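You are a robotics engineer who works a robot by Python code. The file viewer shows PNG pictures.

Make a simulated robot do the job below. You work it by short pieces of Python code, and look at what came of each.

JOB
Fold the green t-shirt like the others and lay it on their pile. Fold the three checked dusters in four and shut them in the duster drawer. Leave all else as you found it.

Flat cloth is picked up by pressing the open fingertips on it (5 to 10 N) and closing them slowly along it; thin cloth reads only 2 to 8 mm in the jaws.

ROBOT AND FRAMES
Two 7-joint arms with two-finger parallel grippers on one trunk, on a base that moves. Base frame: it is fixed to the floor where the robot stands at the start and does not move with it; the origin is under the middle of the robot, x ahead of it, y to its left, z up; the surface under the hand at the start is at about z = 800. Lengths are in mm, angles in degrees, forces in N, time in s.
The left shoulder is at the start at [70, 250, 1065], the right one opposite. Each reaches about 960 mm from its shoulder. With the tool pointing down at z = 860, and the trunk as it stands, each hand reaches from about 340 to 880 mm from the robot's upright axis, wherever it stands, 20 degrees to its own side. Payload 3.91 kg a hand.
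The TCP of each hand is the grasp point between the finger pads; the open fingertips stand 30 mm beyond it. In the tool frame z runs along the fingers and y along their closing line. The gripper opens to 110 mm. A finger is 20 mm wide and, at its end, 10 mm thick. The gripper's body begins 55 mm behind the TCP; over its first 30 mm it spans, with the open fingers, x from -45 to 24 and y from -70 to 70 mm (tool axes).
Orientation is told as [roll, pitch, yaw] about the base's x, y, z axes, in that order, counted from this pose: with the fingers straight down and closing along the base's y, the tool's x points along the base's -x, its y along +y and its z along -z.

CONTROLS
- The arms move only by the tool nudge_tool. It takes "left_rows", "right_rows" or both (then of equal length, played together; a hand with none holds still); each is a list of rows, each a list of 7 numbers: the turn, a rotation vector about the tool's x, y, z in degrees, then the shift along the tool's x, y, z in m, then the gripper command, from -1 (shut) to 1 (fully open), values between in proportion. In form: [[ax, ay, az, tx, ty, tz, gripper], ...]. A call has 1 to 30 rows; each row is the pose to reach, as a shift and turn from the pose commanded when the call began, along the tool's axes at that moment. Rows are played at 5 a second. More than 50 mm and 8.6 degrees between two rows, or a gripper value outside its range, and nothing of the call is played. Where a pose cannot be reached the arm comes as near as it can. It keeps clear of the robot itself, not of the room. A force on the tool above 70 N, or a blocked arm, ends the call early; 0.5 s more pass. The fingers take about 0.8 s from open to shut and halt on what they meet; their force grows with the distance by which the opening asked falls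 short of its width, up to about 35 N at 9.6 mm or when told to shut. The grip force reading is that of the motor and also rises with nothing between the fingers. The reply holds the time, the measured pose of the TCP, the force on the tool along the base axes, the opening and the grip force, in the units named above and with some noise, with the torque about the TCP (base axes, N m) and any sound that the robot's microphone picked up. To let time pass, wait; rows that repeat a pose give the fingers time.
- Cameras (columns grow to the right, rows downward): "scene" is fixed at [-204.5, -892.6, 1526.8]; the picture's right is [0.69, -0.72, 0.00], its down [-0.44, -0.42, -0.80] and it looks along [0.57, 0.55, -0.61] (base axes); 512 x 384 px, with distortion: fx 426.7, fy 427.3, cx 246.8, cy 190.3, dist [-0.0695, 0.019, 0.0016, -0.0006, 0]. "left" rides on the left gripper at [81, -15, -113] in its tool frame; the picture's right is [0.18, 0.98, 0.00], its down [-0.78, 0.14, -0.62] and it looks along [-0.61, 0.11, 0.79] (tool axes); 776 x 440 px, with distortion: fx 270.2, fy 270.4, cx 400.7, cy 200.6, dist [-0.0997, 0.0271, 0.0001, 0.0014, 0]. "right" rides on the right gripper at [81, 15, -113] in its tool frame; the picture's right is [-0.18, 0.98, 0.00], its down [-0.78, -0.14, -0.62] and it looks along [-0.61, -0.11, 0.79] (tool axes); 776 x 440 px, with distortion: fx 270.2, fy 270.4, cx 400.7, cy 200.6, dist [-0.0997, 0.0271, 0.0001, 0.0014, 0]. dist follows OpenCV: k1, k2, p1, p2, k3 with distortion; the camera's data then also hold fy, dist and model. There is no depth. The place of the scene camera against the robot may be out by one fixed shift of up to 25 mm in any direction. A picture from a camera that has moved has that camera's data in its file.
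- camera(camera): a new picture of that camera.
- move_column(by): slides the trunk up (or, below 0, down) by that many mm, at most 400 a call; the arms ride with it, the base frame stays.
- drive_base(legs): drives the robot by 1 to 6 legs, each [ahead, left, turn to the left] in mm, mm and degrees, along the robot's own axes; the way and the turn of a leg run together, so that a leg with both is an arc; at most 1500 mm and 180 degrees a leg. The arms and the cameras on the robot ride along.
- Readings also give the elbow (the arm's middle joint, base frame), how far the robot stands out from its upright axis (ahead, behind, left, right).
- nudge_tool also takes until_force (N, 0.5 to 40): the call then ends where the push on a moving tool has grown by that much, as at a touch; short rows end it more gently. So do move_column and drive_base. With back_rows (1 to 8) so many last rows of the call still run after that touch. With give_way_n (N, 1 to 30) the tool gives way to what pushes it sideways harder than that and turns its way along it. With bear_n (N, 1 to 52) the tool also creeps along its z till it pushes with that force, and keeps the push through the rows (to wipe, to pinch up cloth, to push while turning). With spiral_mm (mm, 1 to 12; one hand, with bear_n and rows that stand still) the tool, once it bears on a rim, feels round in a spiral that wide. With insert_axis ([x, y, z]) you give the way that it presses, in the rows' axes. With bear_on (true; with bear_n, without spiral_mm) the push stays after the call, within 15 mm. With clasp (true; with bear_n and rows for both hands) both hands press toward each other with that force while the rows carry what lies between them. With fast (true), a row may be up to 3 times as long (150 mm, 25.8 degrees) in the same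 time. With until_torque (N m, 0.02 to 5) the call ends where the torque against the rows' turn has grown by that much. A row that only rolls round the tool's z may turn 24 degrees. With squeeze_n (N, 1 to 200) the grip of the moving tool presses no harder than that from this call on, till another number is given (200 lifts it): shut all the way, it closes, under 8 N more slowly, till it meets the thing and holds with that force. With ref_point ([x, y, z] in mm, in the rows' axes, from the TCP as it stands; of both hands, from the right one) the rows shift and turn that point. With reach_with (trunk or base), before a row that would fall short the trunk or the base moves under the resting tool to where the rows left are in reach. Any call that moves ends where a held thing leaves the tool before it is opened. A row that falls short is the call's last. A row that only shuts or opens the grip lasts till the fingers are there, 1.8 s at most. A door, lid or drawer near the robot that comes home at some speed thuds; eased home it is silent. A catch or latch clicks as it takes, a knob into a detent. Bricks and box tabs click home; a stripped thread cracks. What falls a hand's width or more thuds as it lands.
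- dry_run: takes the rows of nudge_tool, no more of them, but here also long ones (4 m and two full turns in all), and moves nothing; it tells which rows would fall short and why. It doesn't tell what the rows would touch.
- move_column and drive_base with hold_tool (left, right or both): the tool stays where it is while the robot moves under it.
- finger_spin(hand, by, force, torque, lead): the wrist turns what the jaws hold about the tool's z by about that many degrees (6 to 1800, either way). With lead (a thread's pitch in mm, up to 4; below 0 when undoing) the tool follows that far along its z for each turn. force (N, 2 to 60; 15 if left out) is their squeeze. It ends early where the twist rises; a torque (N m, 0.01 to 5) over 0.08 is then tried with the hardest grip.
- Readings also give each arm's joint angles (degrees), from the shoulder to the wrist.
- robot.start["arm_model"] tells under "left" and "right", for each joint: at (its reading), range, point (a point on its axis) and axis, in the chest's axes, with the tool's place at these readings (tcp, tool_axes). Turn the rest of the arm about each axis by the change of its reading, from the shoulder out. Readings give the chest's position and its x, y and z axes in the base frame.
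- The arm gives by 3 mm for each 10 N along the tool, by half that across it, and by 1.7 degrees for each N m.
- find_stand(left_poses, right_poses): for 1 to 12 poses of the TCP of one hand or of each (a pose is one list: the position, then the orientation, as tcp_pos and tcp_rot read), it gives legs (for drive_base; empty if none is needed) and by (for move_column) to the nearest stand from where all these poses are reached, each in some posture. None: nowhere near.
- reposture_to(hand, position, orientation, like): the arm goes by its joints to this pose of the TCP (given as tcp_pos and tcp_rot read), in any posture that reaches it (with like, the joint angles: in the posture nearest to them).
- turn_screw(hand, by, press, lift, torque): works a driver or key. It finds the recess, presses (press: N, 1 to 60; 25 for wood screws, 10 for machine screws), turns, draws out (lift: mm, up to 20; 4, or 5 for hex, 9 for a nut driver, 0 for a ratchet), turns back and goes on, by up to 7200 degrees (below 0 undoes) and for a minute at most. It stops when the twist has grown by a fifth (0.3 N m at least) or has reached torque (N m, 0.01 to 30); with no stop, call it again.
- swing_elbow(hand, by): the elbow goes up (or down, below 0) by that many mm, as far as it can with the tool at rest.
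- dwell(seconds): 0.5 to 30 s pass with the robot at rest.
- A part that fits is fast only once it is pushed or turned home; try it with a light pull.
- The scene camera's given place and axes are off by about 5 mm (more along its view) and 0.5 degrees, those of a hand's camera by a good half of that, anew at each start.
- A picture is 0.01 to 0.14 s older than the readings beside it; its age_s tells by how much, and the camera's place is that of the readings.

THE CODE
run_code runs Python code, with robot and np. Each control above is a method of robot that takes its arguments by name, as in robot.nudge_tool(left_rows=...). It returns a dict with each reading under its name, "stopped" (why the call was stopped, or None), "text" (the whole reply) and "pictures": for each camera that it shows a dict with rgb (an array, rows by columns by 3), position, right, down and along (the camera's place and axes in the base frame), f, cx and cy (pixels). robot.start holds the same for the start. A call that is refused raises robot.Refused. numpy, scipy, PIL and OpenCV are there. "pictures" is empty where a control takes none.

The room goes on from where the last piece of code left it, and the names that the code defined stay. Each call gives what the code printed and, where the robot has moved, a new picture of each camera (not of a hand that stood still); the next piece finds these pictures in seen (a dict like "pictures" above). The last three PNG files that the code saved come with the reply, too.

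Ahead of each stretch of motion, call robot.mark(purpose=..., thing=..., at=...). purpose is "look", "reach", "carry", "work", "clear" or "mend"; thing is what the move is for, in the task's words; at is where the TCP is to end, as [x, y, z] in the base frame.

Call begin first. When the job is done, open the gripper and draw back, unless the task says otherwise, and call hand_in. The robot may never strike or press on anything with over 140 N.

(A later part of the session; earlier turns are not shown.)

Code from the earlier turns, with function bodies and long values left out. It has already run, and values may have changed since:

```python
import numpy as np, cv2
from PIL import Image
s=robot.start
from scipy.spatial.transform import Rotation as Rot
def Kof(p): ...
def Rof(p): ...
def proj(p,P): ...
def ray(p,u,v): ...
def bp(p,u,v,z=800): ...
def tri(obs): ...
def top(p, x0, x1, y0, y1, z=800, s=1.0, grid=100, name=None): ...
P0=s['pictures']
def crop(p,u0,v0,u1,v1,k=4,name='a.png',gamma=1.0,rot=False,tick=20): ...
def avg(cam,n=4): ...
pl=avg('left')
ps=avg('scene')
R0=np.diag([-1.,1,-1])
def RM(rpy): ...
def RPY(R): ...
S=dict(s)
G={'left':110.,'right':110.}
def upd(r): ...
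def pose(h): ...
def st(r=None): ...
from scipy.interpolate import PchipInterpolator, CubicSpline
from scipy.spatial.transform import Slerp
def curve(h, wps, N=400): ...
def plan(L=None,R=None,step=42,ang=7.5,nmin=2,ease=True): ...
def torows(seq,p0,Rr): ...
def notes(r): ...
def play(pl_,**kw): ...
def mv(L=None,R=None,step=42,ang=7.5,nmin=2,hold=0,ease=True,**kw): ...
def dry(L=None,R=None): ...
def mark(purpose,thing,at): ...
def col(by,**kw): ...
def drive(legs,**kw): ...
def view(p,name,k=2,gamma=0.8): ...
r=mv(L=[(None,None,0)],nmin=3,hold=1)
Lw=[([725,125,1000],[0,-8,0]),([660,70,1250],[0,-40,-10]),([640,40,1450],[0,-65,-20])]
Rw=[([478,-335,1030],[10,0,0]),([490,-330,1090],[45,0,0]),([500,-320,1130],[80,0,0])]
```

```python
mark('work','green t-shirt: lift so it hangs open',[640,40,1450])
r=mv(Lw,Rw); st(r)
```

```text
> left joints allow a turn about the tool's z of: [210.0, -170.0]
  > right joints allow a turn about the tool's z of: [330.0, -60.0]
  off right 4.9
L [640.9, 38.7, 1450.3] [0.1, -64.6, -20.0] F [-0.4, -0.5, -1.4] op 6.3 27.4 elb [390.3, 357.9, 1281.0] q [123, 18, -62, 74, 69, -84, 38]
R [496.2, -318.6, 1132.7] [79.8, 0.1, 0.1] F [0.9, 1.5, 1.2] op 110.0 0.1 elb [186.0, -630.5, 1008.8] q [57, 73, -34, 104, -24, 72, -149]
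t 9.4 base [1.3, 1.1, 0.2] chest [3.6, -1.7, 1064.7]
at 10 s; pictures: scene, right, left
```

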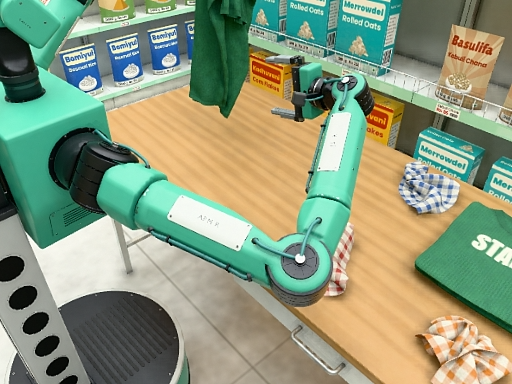

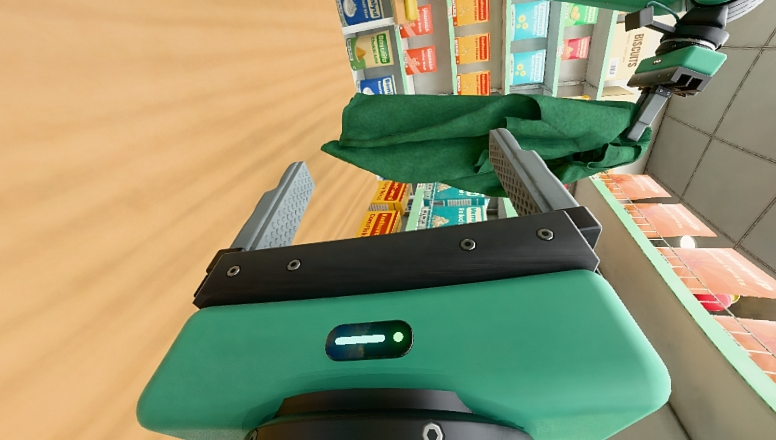

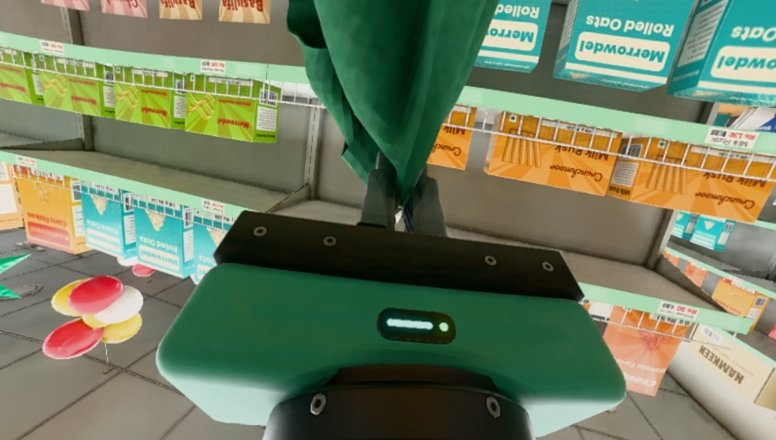

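```python
def side(p,C,half_w,z0,z1,s=2,name=None,gamma=0.65,az=None,grid=50):
    # render on a vertical plane through C that faces the camera; labels: lateral offset (to the right) and z
    C=np.array(C,float); d=C[:2]-p['position'][:2]; d/=np.linalg.norm(d)
    if az is not None: d=np.array([np.cos(np.radians(az)),np.sin(np.radians(az))])
    rt=np.array([d[1],-d[0]])
    a=np.arange(-half_w,half_w,1/s); z=np.arange(z1,z0,-1/s); Z,A=np.meshgrid(z,a,indexing='ij')
    uv=proj(p,np.stack([C[0]+A*rt[0],C[1]+A*rt[1],Z],-1)).astype(np.float32)
    im=cv2.remap(p['rgb'],uv[...,0],uv[...,1],cv2.INTER_CUBIC)
    im=((im/255.)**gamma*255).astype(np.uint8)
    for zz in np.arange(np.ceil(z0/grid)*grid,z1,grid):
        r=int((z1-zz)*s); cv2.line(im,(0,r),(8,r),(255,0,0),1); cv2.putText(im,str(int(zz)),(10,r+4),0,0.4,(255,0,0),1,cv2.LINE_AA)
    for aa in np.arange(np.ceil(-half_w/grid)*grid,half_w,grid):
        c=int((aa+half_w)*s); cv2.line(im,(c,0),(c,8),(255,0,0),1); cv2.putText(im,str(int(aa)),(c-10,20),0,0.4,(255,0,0),1,cv2.LINE_AA)
    if name: Image.fromarray(im).save(name)
    def px(a_,z_): return proj(p,np.array([C[0]+a_*rt[0],C[1]+a_*rt[1],z_]))
    return im,px
pr=avg('right',3); ps=avg('scene',3)
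i1,f1=side(pr,[655,35],170,840,1500,s=1.9); i2,f2=side(ps,[655,35],170,840,1500,s=1.9)
Image.fromarray(np.hstack([i1,i2])).save('a.png')
crop(pr,310,70,670,210,4,'b.png',0.6)
print(tri([(pr,321,149),(ps,225,118)]))
```

```text
(array([629.33436016,  10.50475176, 884.05834985]), [0.9, 0.9])
at 13 s; pictures: a.png, b.png
```

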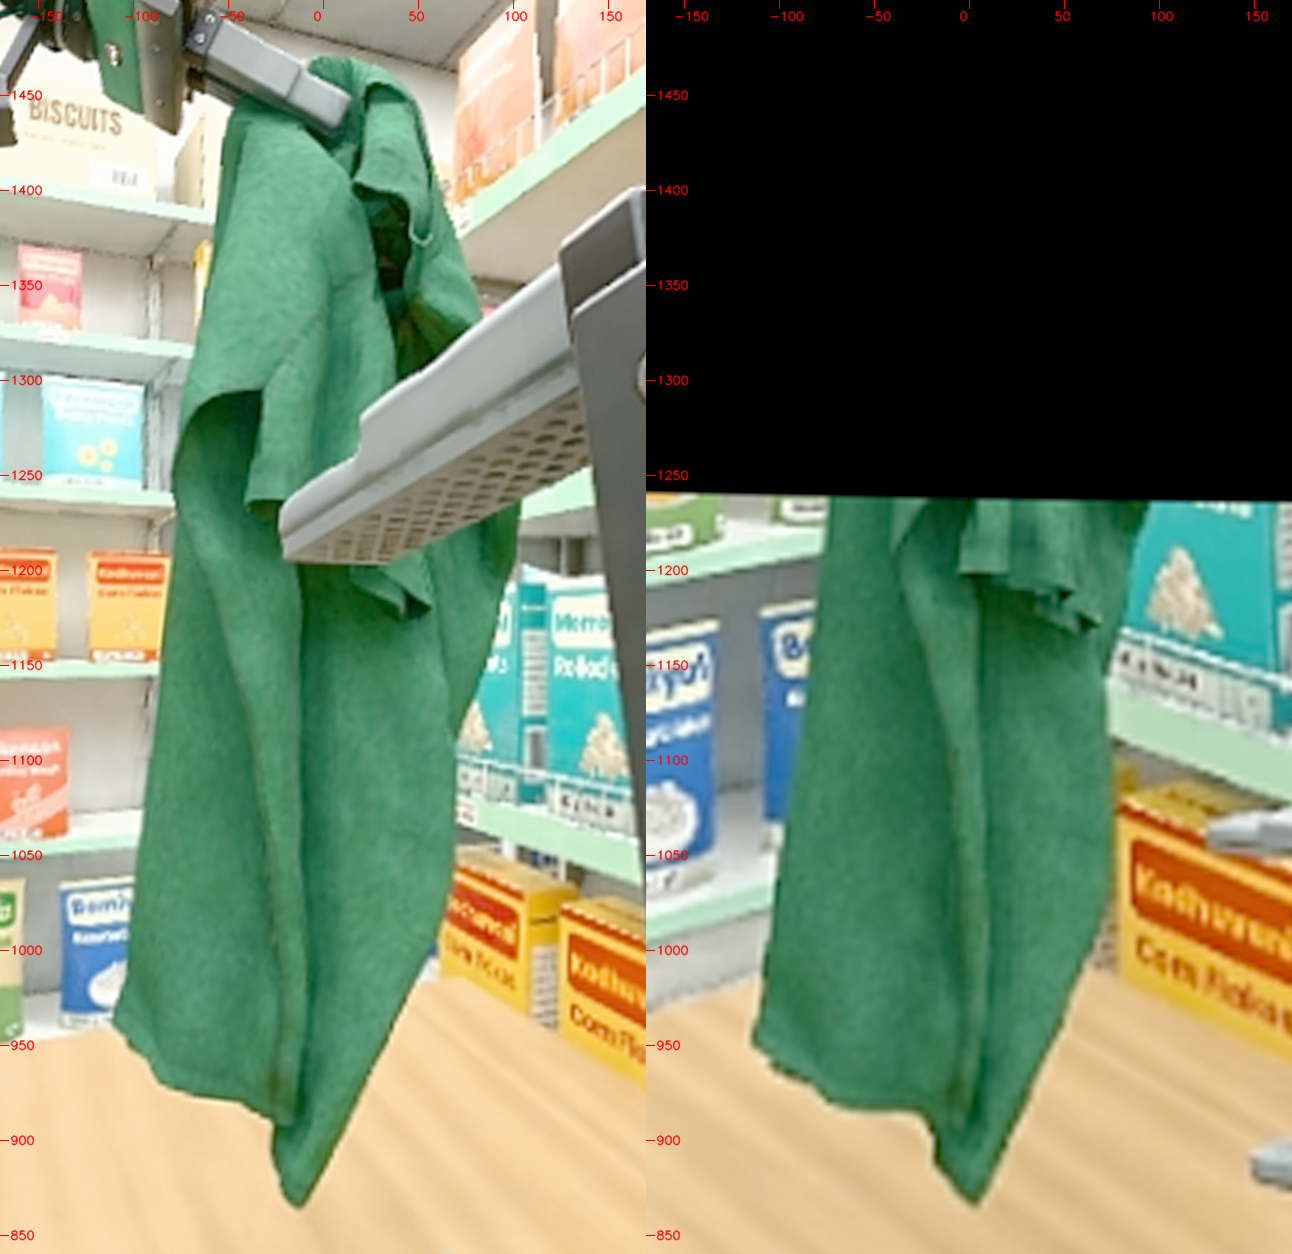

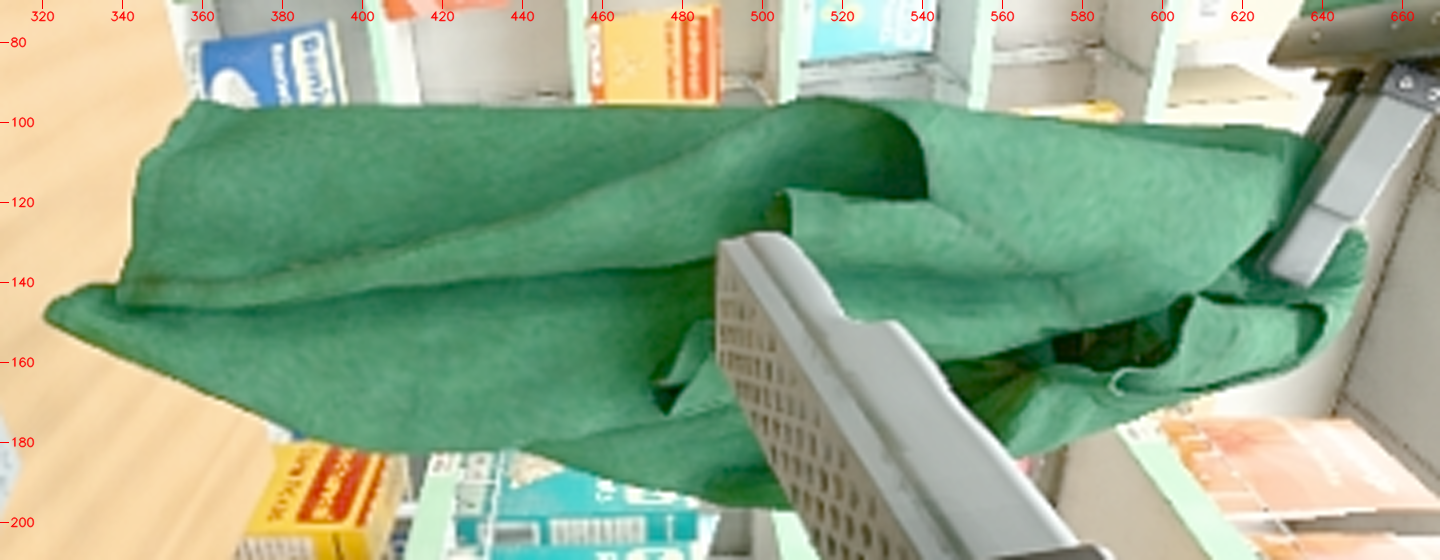

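```python
i1,f1=side(pr,[655,35],130,850,1080,s=3.2,grid=20,gamma=0.6); i2,f2=side(ps,[655,35],130,850,1080,s=3.2,grid=20,gamma=0.6)
Image.fromarray(np.hstack([i1,i2])).save('a.png')
def t2(a,b): 
    X,e=tri([(pr,*f1(*a)),(ps,*f2(*b))]); print(X.round(),e); return X
t2((-22,909),(-6,908)); t2((-110,960),(-114,950)); t2((-13,865),(3,866)); t2((-27,893),(-19,892)); t2((-85,928),(-75,922));t2((48,1173),(60,1168))
print(pr['position'],pr['along'])
```

```text
[615.  -0. 934.] [0.2, 0.2]
[562. 100. 956.] [1.5, 1.5]
[621.  -6. 894.] [0.6, 0.6]
[621.  26. 906.] [0.6, 0.6]
[573.  53. 940.] [2.0, 2.0]
[ 677.  -24. 1174.] [3.0, 3.0]
[ 417.4 -426.8 1166.2] [ 0.6042  0.7574 -0.2478]
at 13 s; pictures: a.png
```

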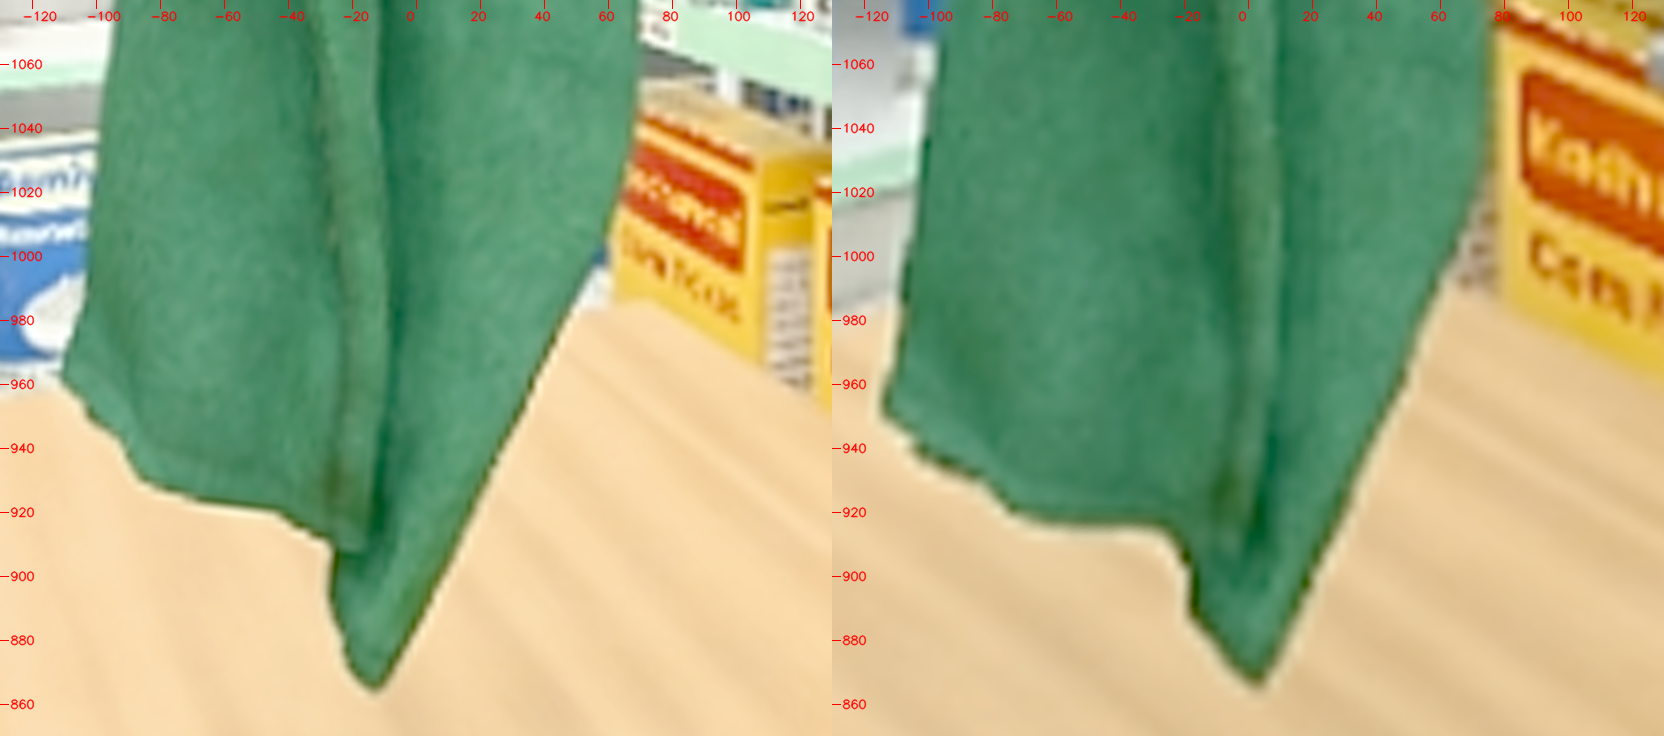

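```python
def fingers(p0,R,op):
    out=[]
    for sg in(-1,1):
        out.append(np.array([p0+R@np.array([x,sg*(op/2+y),30]) for x,y in((-10,0),(10,0),(10,10),(-10,10))]))
    return out
def ovl(p,pts,c,w=30,k=10,gamma=0.8):
    u0=int(c[0]-w);v0=max(0,int(c[1]-w)); im=crop(p,u0,v0,u0+2*w,v0+2*w,k,None,gamma,tick=10)
    for P in pts:
        uv=(proj(p,P)-[u0-.5,v0-.5])*k
        cv2.polylines(im,[uv.round().astype(np.int32)],True,(255,0,255),1,cv2.LINE_AA)
    return im
ims=[]
f=fingers(*pose('right'),110); ims.append(ovl(ps,f,proj(ps,np.mean(f,axis=(0,1))),w=40,k=6))
f=fingers(np.array(s['left_tcp_pos']),RM(s['left_tcp_rot']),110); ims.append(ovl(P0['scene'],f,proj(ps,np.mean(f,axis=(0,1))),w=40,k=6))
f=fingers(np.array(s['right_tcp_pos']),RM(s['right_tcp_rot']),110); ims.append(ovl(P0['scene'],f,proj(ps,np.mean(f,axis=(0,1))),w=40,k=6))
Image.fromarray(np.hstack(ims)).save('a.png')
f=fingers(*pose('right'),110); im=ovl(pr,f,(400,160),w=140,k=3)
f=fingers(*pose('left'),6); im2=ovl(pr,f,(640,135),w=42,k=10)
Image.fromarray(np.hstack([im,im2])).save('b.png')
```

```text
at 13 s; pictures: a.png, b.png
```

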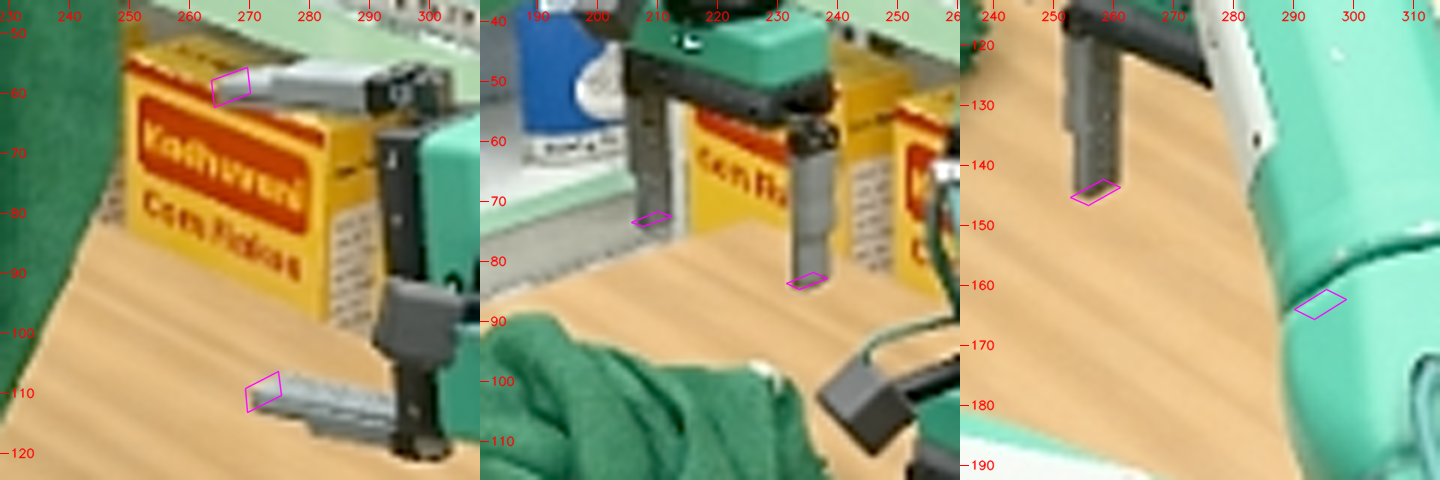

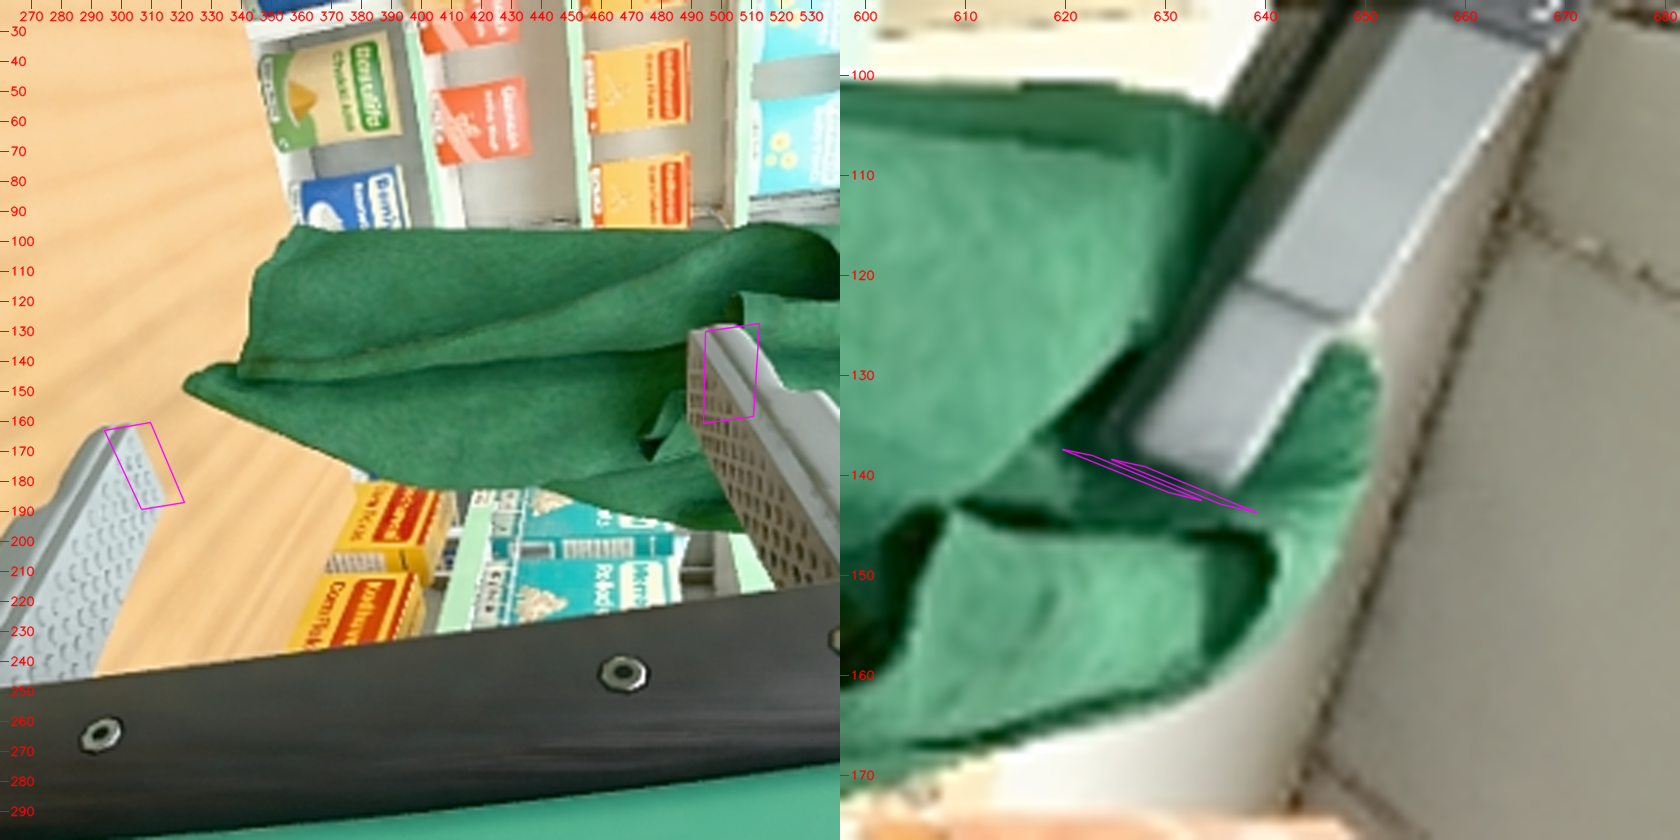

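```python
mark('reach','green t-shirt hem corner',[617,-5,958])
Rw=[([600,-170,1020],[0,72,-88],60),([616,-85,985],[0,72,-88],50)]
dry(R=Rw)
r=mv(R=Rw); st(r)
```

```text
every row is in reach
  > right joints allow a turn about the tool's z of: [290.0, -120.0]
L [641.2, 39.0, 1450.2] [0.1, -64.5, -20.0] F [-0.1, -0.3, -1.7] op 6.3 27.0 elb [390.3, 357.9, 1281.0] q [123, 18, -62, 74, 69, -84, 38]
R [619.6, -84.3, 984.3] [-0.4, 72.2, -88.5] F [0.2, -0.1, -1.3] op 50.1 0.0 elb [356.3, -516.6, 982.9] q [73, 44, -68, 95, -44, 53, -61]
t 17.3 base [1.3, 1.1, 0.2] chest [5.1, -0.0, 1063.4]
at 17 s; pictures: scene, right
```

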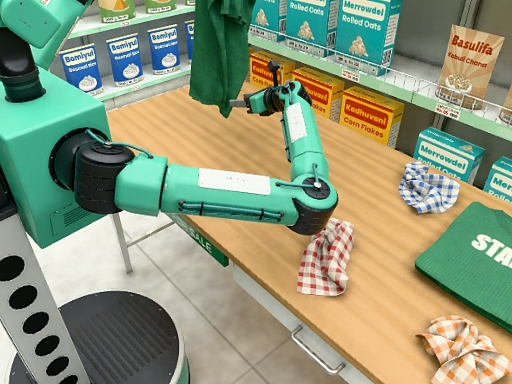

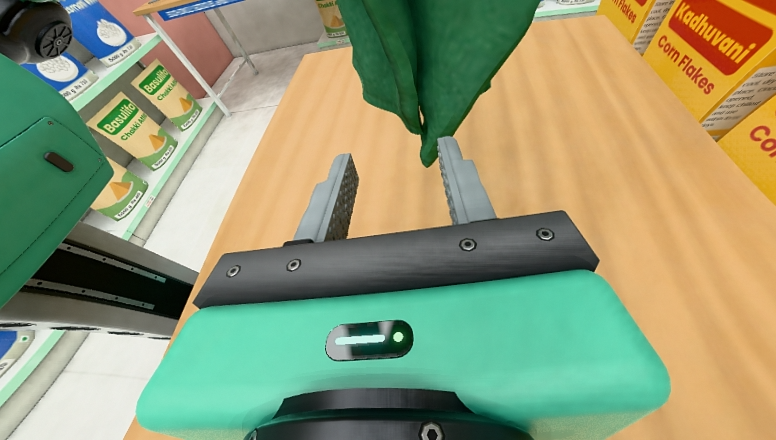

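```python
pr2=avg('right',3); ps2=avg('scene',2)
crop(pr2,330,0,550,180,6,'a.png',0.55,tick=10)
print(tri([(pr2,418,134),(ps,*f2(-3,908))]))
print(tri([(pr2,418,134),(pr,*f1(-18,908))]))
print(tri([(pr2,426,167),(ps,*f2(3,866))]))
print(tri([(pr2,426,167),(pr,*f1(-13,865))]))
```

```text
(array([627.20057559,  12.85820728, 928.93212488]), [4.2, 4.2])
(array([627.28609179,  22.83303285, 922.01010638]), [2.9, 2.9])
(array([630.46878193,   8.64872993, 888.1728158 ]), [4.3, 4.3])
(array([630.09043289,  16.81223501, 882.41805162]), [2.0, 2.0])
at 17 s; pictures: a.png
```

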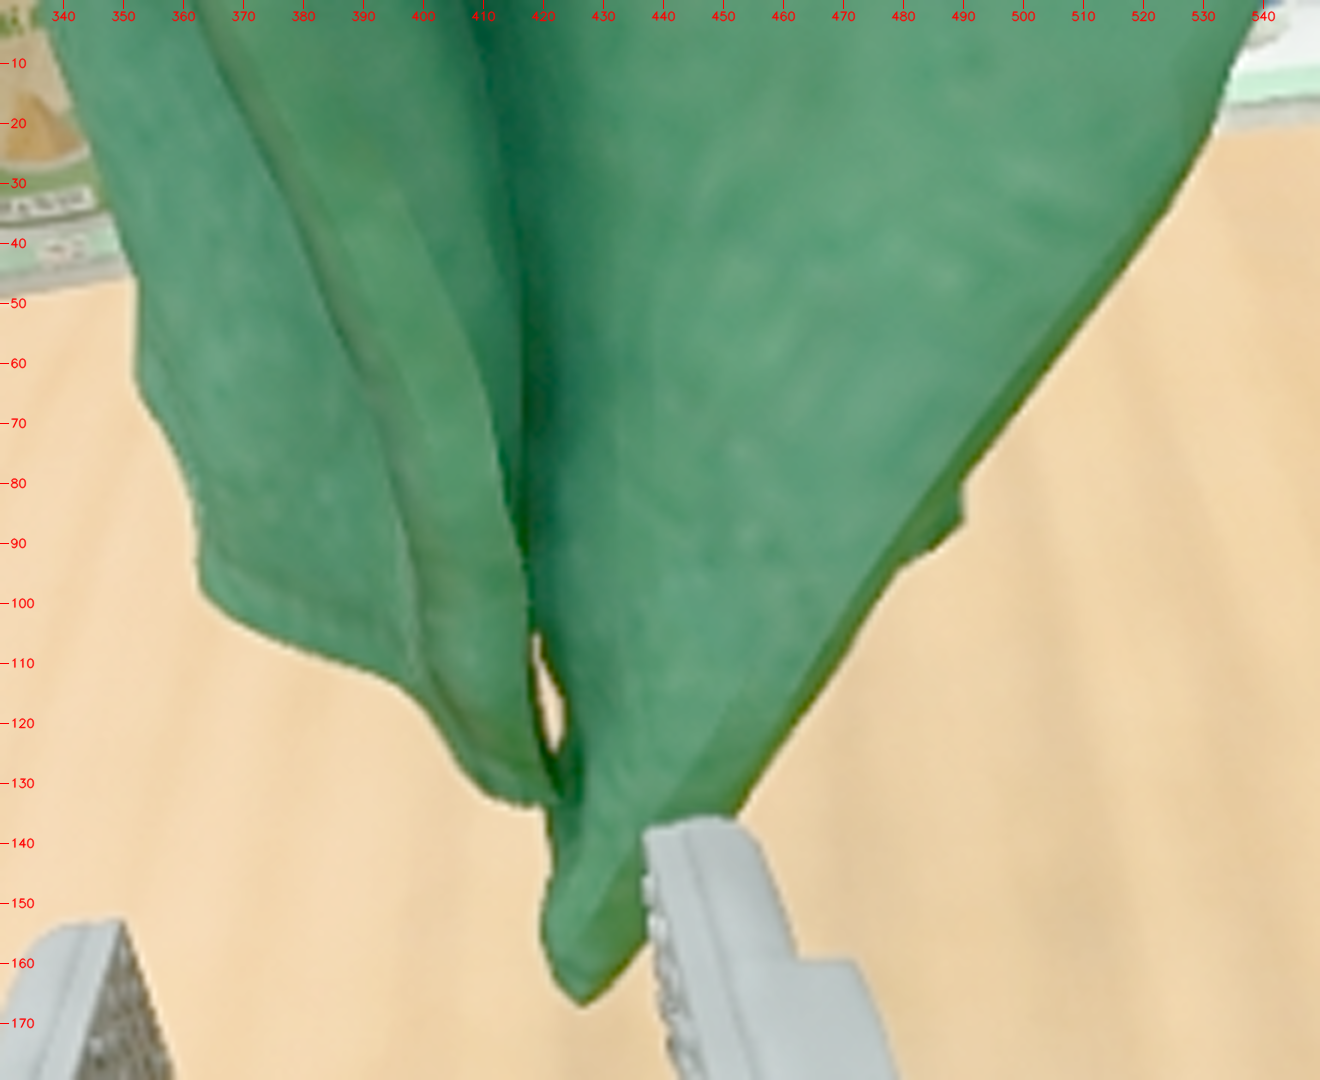

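```python
def aty(p,u,v,y):
    d=ray(p,u,v); return p['position']+d*(y-p['position'][1])/d[1]
for uv in [(409,112),(399,108),(418,108),(421,115),(412,131)]: print(uv,aty(pr2,*uv,14).round(),aty(pr2,*uv,24).round())
A=aty(pr2,408,113,16)
Rr=[0,72,-76]; zt=RM(Rr)[:,2]
tcp=A-zt*6+np.array([-3,0,0]); print(tcp)
mark('reach','green t-shirt hem corner',tcp)
r=mv(R=[(tcp-zt*50,Rr,42),(tcp,Rr,42)],step=25); st(r)
```

```text
(409, 112) [622.  14. 958.] [621.  24. 951.]
(399, 108) [615.  14. 964.] [614.  24. 956.]
(418, 108) [630.  14. 961.] [630.  24. 953.]
(421, 115) [631.  14. 953.] [631.  24. 945.]
(412, 131) [622.  14. 938.] [621.  24. 929.]
[619.51182675  10.46316356 957.72719217]
  > right joints allow a turn about the tool's z of: [290.0, -110.0]
L [641.4, 39.1, 1449.9] [0.0, -64.6, -19.9] F [0.1, 0.6, -1.5] op 6.3 27.0 elb [390.3, 357.9, 1281.0] q [123, 18, -62, 75, 69, -84, 38]
R [618.7, 11.4, 959.1] [0.6, 71.7, -75.6] F [0.1, 0.3, 0.1] op 42.3 0.0 elb [413.2, -434.7, 966.8] q [73, 30, -70, 85, -44, 59, -67]
t 19.0 base [1.3, 1.1, 0.2] chest [5.4, -0.6, 1064.3]
at 19 s; pictures: scene, right
```

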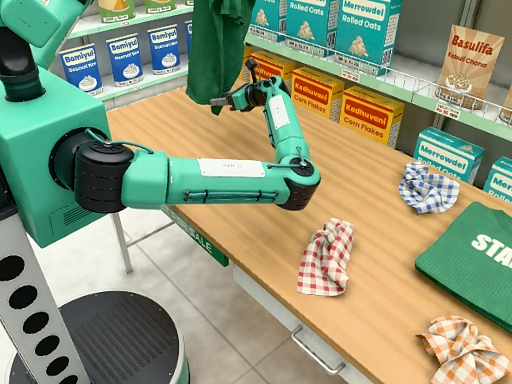

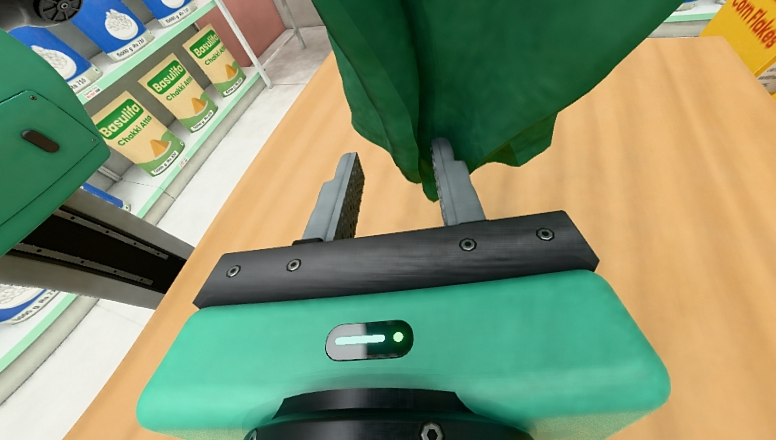

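```python
pr3=avg('right',3); ps3=avg('scene',3)
crop(pr3,310,30,560,240,5,'a.png',0.5,tick=10)
crop(ps3,175,60,265,125,14,'b.png',0.55,tick=10)
```

```text
at 20 s; pictures: a.png, b.png
```

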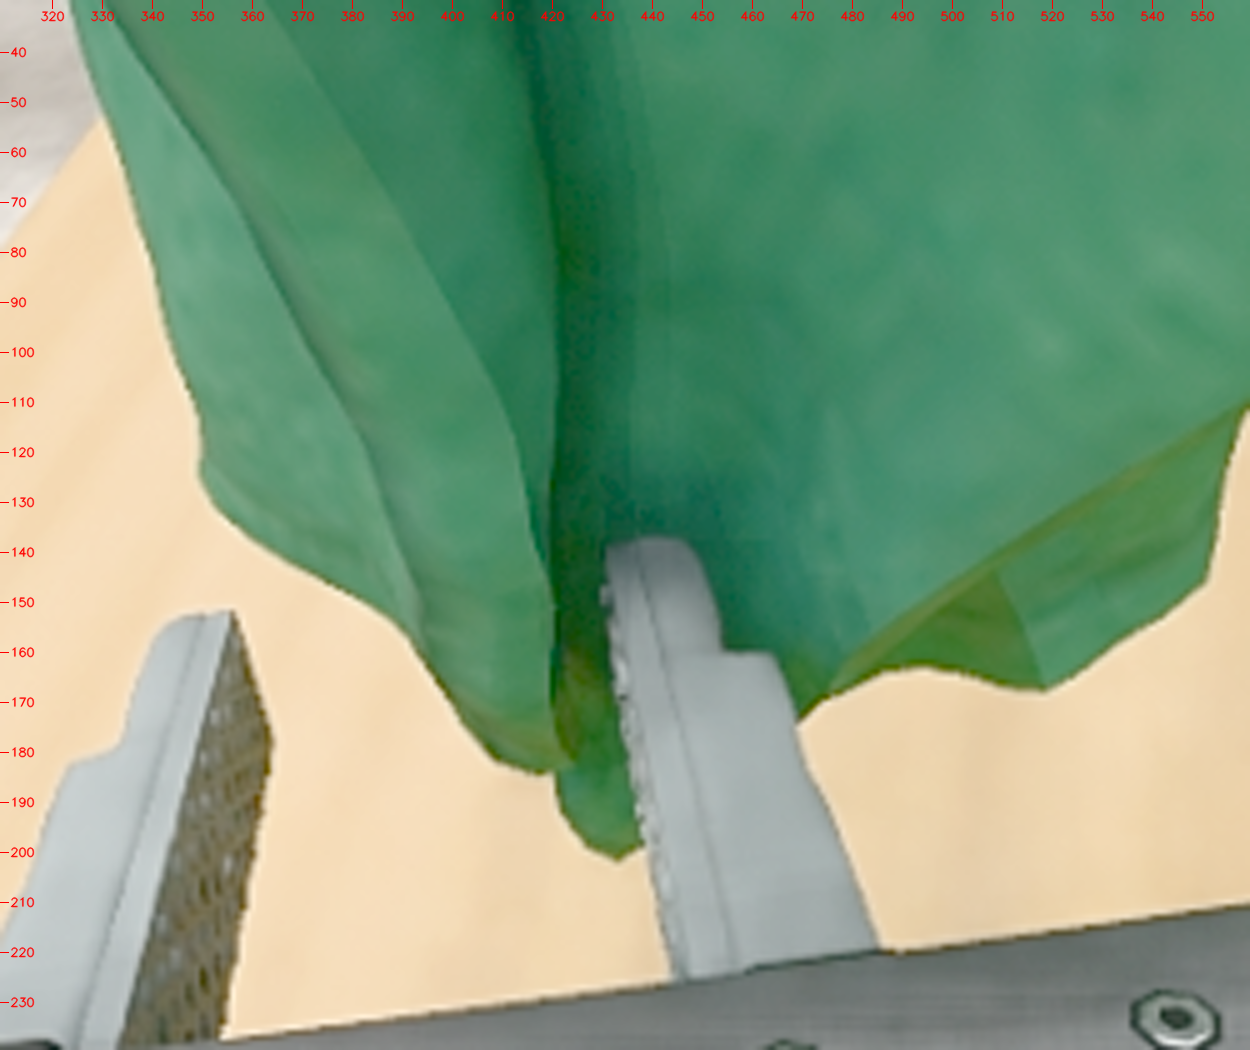

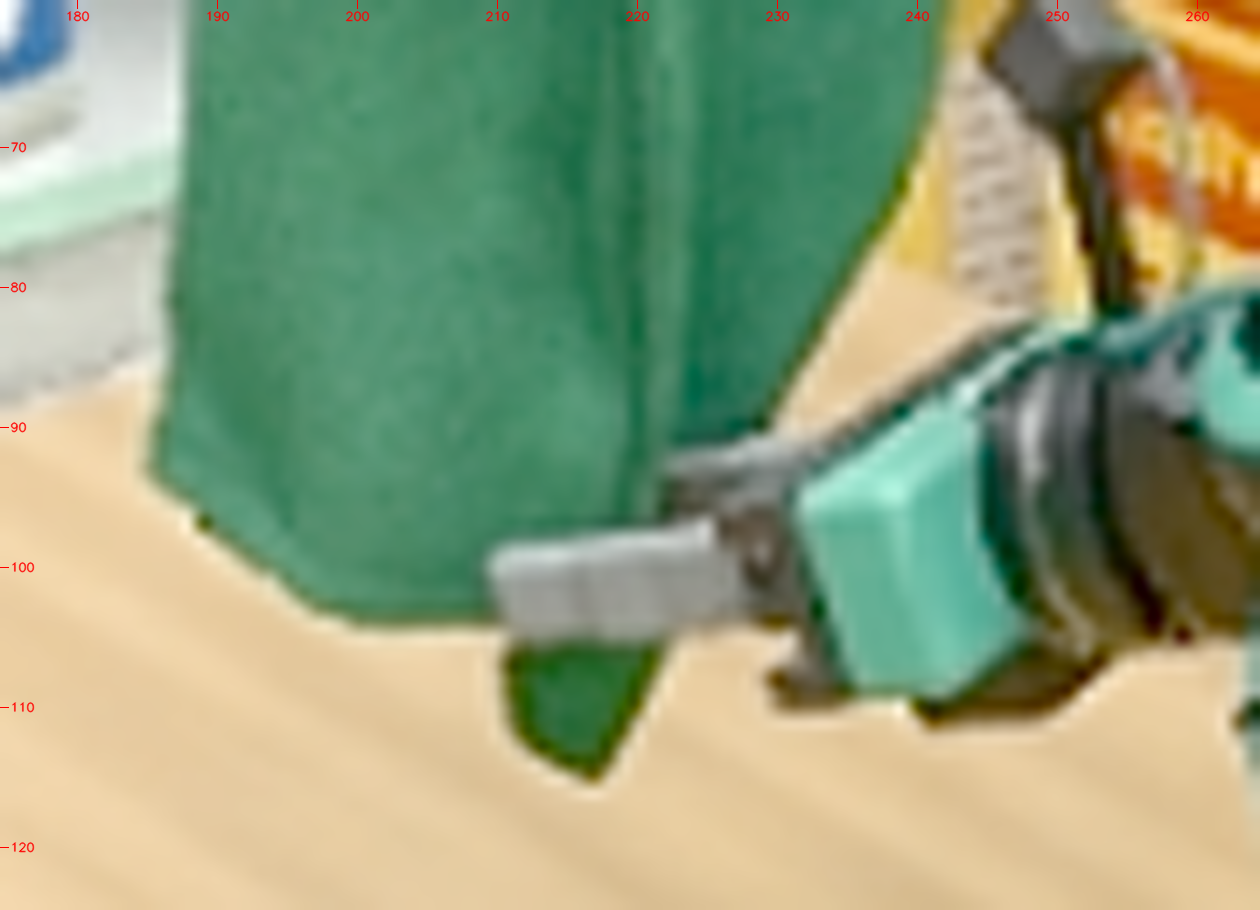

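```python
p0,Rr_=pose('right')
def intool(h,X): p0,R=pose(h); return (R.T@(np.array(X)-p0)).round(1)
for a,b in [((418,183),(221,104)),((433,201),(217,115)),((352,131),(197,103.5)),((410,115),(222.5,88))]:
    X,e=tri([(pr3,*a),(ps3,*b)]); print(X.round(),e,intool('right',X))
```

```text
[624.  28. 933.] [6.6, 6.6] [-20.3   9.5  22.8]
[627.  50. 883.] [3.9, 3.9] [-61.2  17.3  58.1]
[567.  73. 939.] [3.8, 3.8] [  3.2 -35.8  74.5]
[628.  21. 990.] [7.7, 7.7] [32.1 11.1 -2.9]
at 20 s; pictures: none, as the robot has not moved
```

```python
p0,Rr_=pose('right')
t=p0+Rr_@np.array([-4,2,12])
r=mv(R=[(t,None,38)],nmin=2)
r=mv(R=[(None,None,0)],nmin=3,hold=1); st(r)
```

```text
> right joints allow a turn about the tool's z of: [290.0, -110.0]
  > right joints allow a turn about the tool's z of: [290.0, -110.0]
L [641.4, 39.0, 1450.2] [0.0, -64.6, -19.9] F [-0.1, 0.4, -0.8] op 6.3 26.9 elb [390.3, 357.9, 1281.0] q [123, 18, -62, 75, 69, -84, 38]
R [618.3, 20.1, 950.3] [1.3, 72.0, -75.0] F [-0.3, -0.5, 0.0] op 2.5 15.9 elb [409.8, -429.5, 960.7] q [72, 29, -70, 85, -45, 58, -67]
t 27.0 base [1.3, 1.1, 0.2] chest [5.5, -0.6, 1064.2]
at 27 s; pictures: scene, right
```

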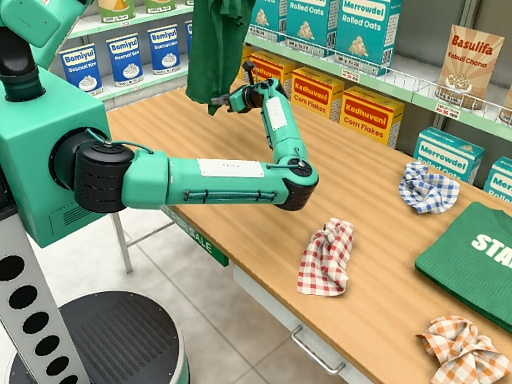

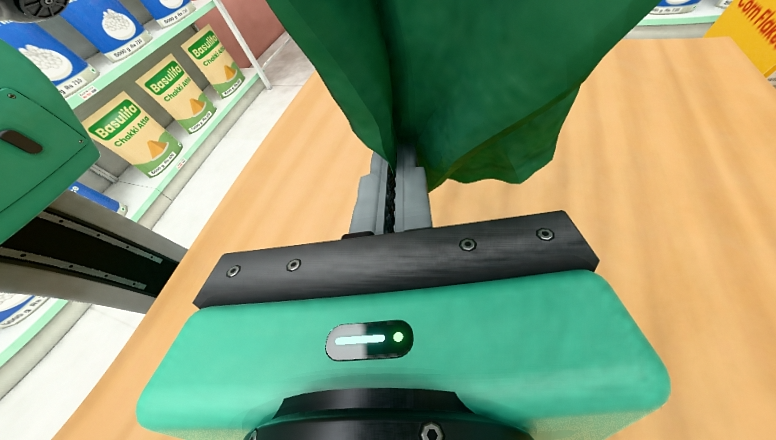

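```python
crop(seen['right'],320,60,500,240,6,'a.png',0.45,tick=10);
```

```text
at 27 s; pictures: a.png
```

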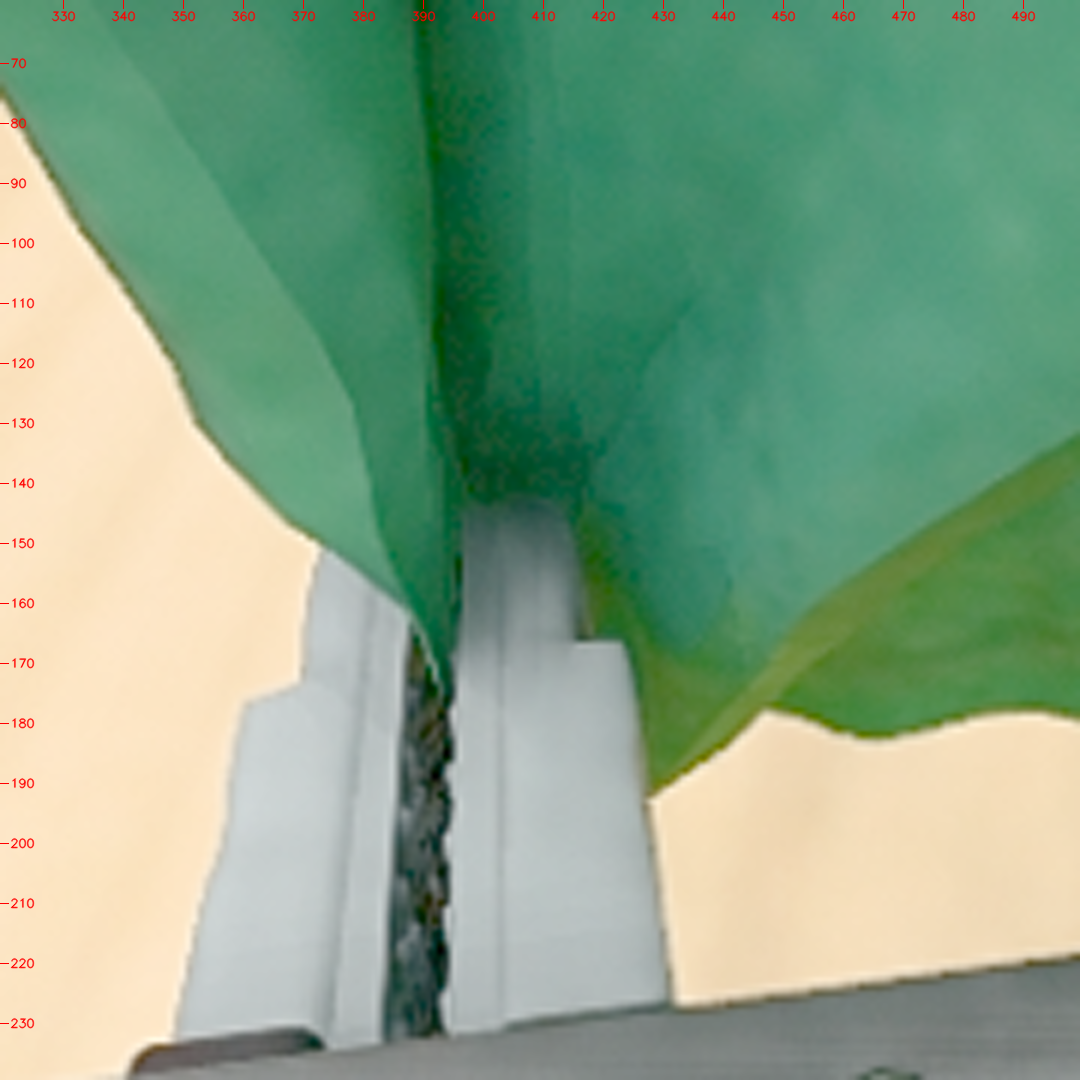

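```python
Lw=[([645,90,1400],[0,-55,-15]),([650,190,1260],[0,-25,10]),([640,220,1130],[0,5,45])]
Rw=[([590,-90,1020],[0,45,-60]),([560,-170,1190],[0,-10,-15]),([580,-110,1400],[0,-58,15])]
dry(Lw,Rw)
p=plan(Lw,Rw)
print([int(np.linalg.norm(a[0]-b[0])) for a,b in zip(p['left'],p['right'])])
```

```text
every row is in reach
[488, 467, 450, 434, 419, 406, 396, 388, 384, 381, 380, 379, 378, 377, 376, 376, 379, 384, 393, 405, 421, 430]
at 27 s; pictures: scene
```

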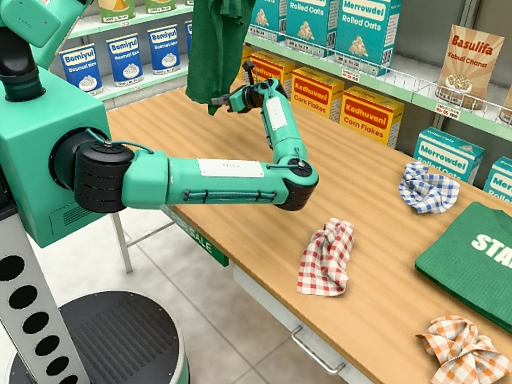

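```python
mark('work','green t-shirt: hang it from the hem corner',[580,-110,1400])
r=mv(Lw,Rw); st(r)
```

```text
> left joints allow a turn about the tool's z of: [260.0, -90.0]
  > right joints allow a turn about the tool's z of: [300.0, -40.0]
L [642.0, 221.5, 1129.8] [-0.3, 4.9, 44.8] F [0.2, 0.3, -1.0] op 6.0 26.2 elb [377.2, 461.6, 1211.5] q [115, 35, -92, 76, 112, -107, 90]
R [582.0, -107.9, 1401.6] [-0.1, -58.0, 15.3] F [0.1, 1.0, -0.6] op 2.5 15.5 elb [312.2, -448.3, 1317.2] q [136, 33, -82, 90, -92, 81, -132]
t 32.5 base [1.3, 1.1, 0.2] chest [5.0, -0.2, 1064.4]
at 33 s; pictures: scene, right, left
```

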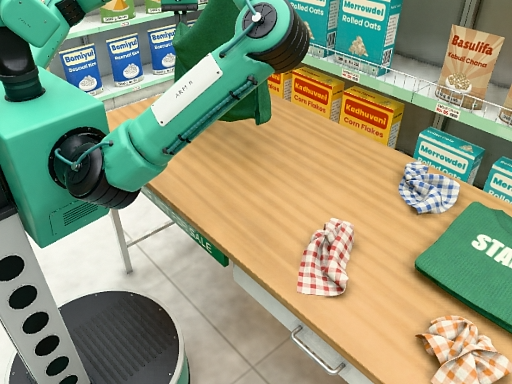

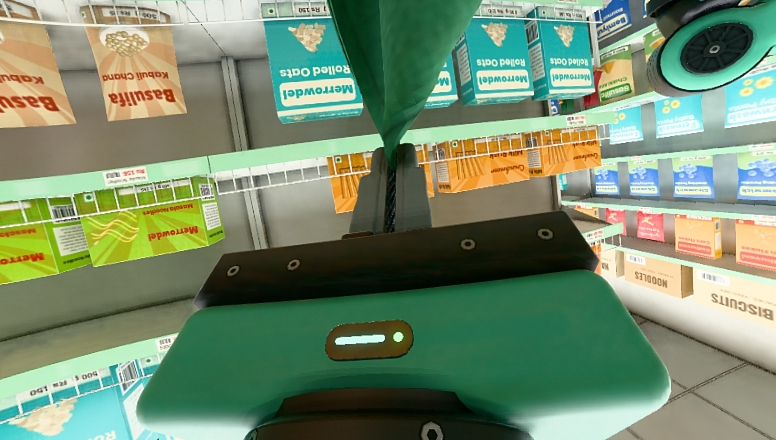

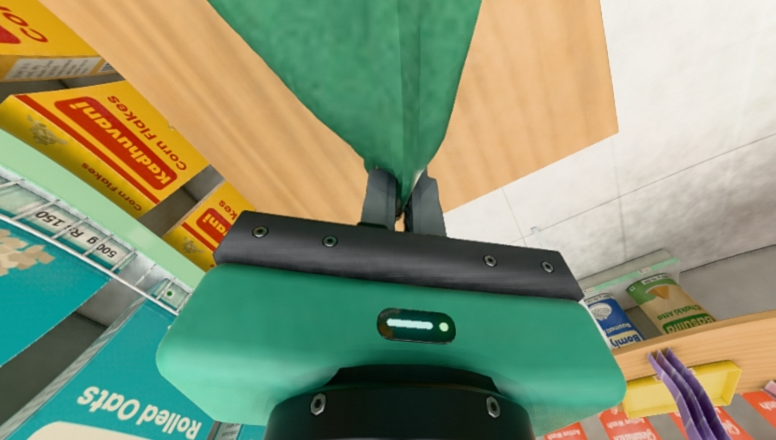

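```python
mark('work','green t-shirt: hang it from the hem corner',[582,-108,1700])
col(300); st()
mark('reach','green t-shirt second hem corner',[600,60,1220])
Lw=[([640,222,1432],None,45),([625,235,1350],[0,45,70],60),([605,230,1240],[0,80,88],60)]
dry(Lw)
r=mv(Lw); st(r)
```

```text
L [642.3, 222.5, 1429.1] [-0.2, 4.9, 44.9] F [-0.1, 0.2, 0.1] op 6.0 26.6 elb [375.4, 462.8, 1513.2] q [116, 35, -93, 76, 113, -106, 90]
R [581.8, -107.5, 1699.5] [-0.1, -57.8, 15.4] F [0.5, 0.3, -1.0] op 2.5 15.7 elb [308.6, -450.3, 1617.6] q [136, 33, -83, 91, -92, 81, -132]
t 37.3 base [1.3, 1.1, 0.2] chest [4.9, -0.0, 1364.6]
every row is in reach
  > left joints allow a turn about the tool's z of: [290.0, -80.0]
L [605.8, 227.7, 1241.8] [-0.4, 79.7, 87.8] F [1.1, 0.4, 0.6] op 59.8 0.0 elb [276.8, 580.9, 1279.3] q [65, 59, -68, 91, 156, -62, 96]
R [583.1, -106.8, 1699.6] [-0.2, -57.8, 15.4] F [0.6, -0.5, -1.4] op 2.5 15.4 elb [308.4, -453.5, 1617.1] q [136, 33, -83, 91, -92, 80, -132]
t 41.6 base [1.3, 1.1, 0.2] chest [5.4, 1.5, 1367.3]
at 42 s; pictures: scene, right, left
```

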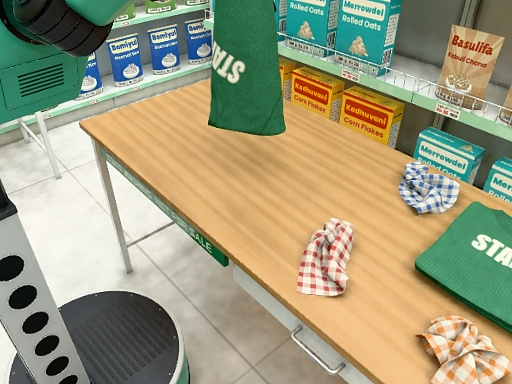

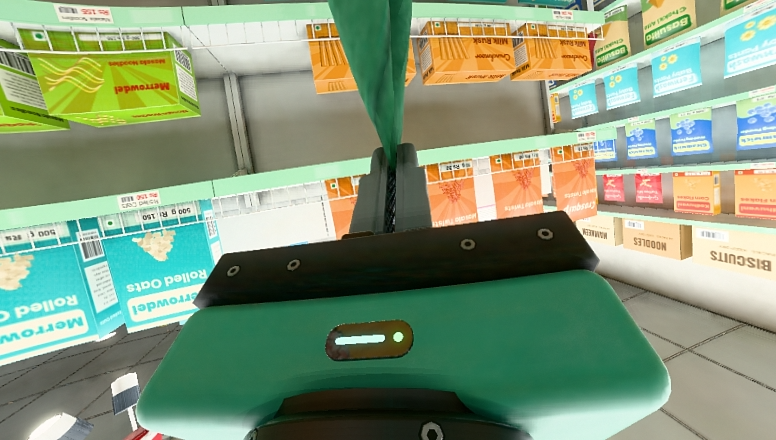

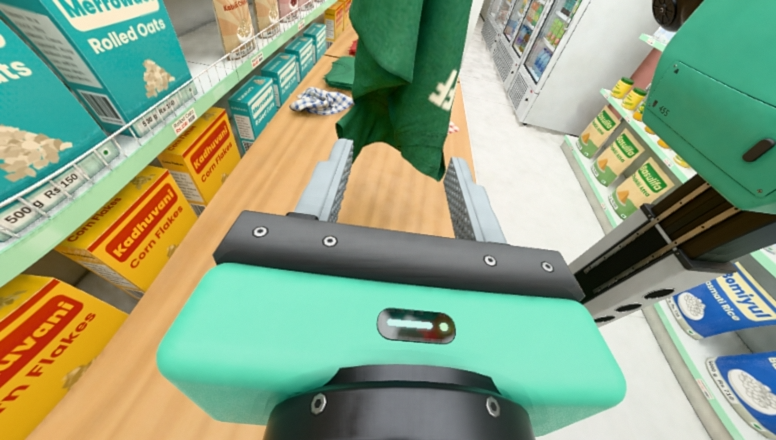

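```python
pl=avg('left',3); ps=avg('scene',3)
print(np.abs(pl['rgb'].astype(int)-seen['left']['rgb']).mean())
crop(pl,310,0,510,200,6,'a.png',0.5,tick=10)
crop(ps,190,0,310,145,8,'b.png',0.55,tick=10);
```

```text
4.33457415651359
at 48 s; pictures: a.png, b.png
```

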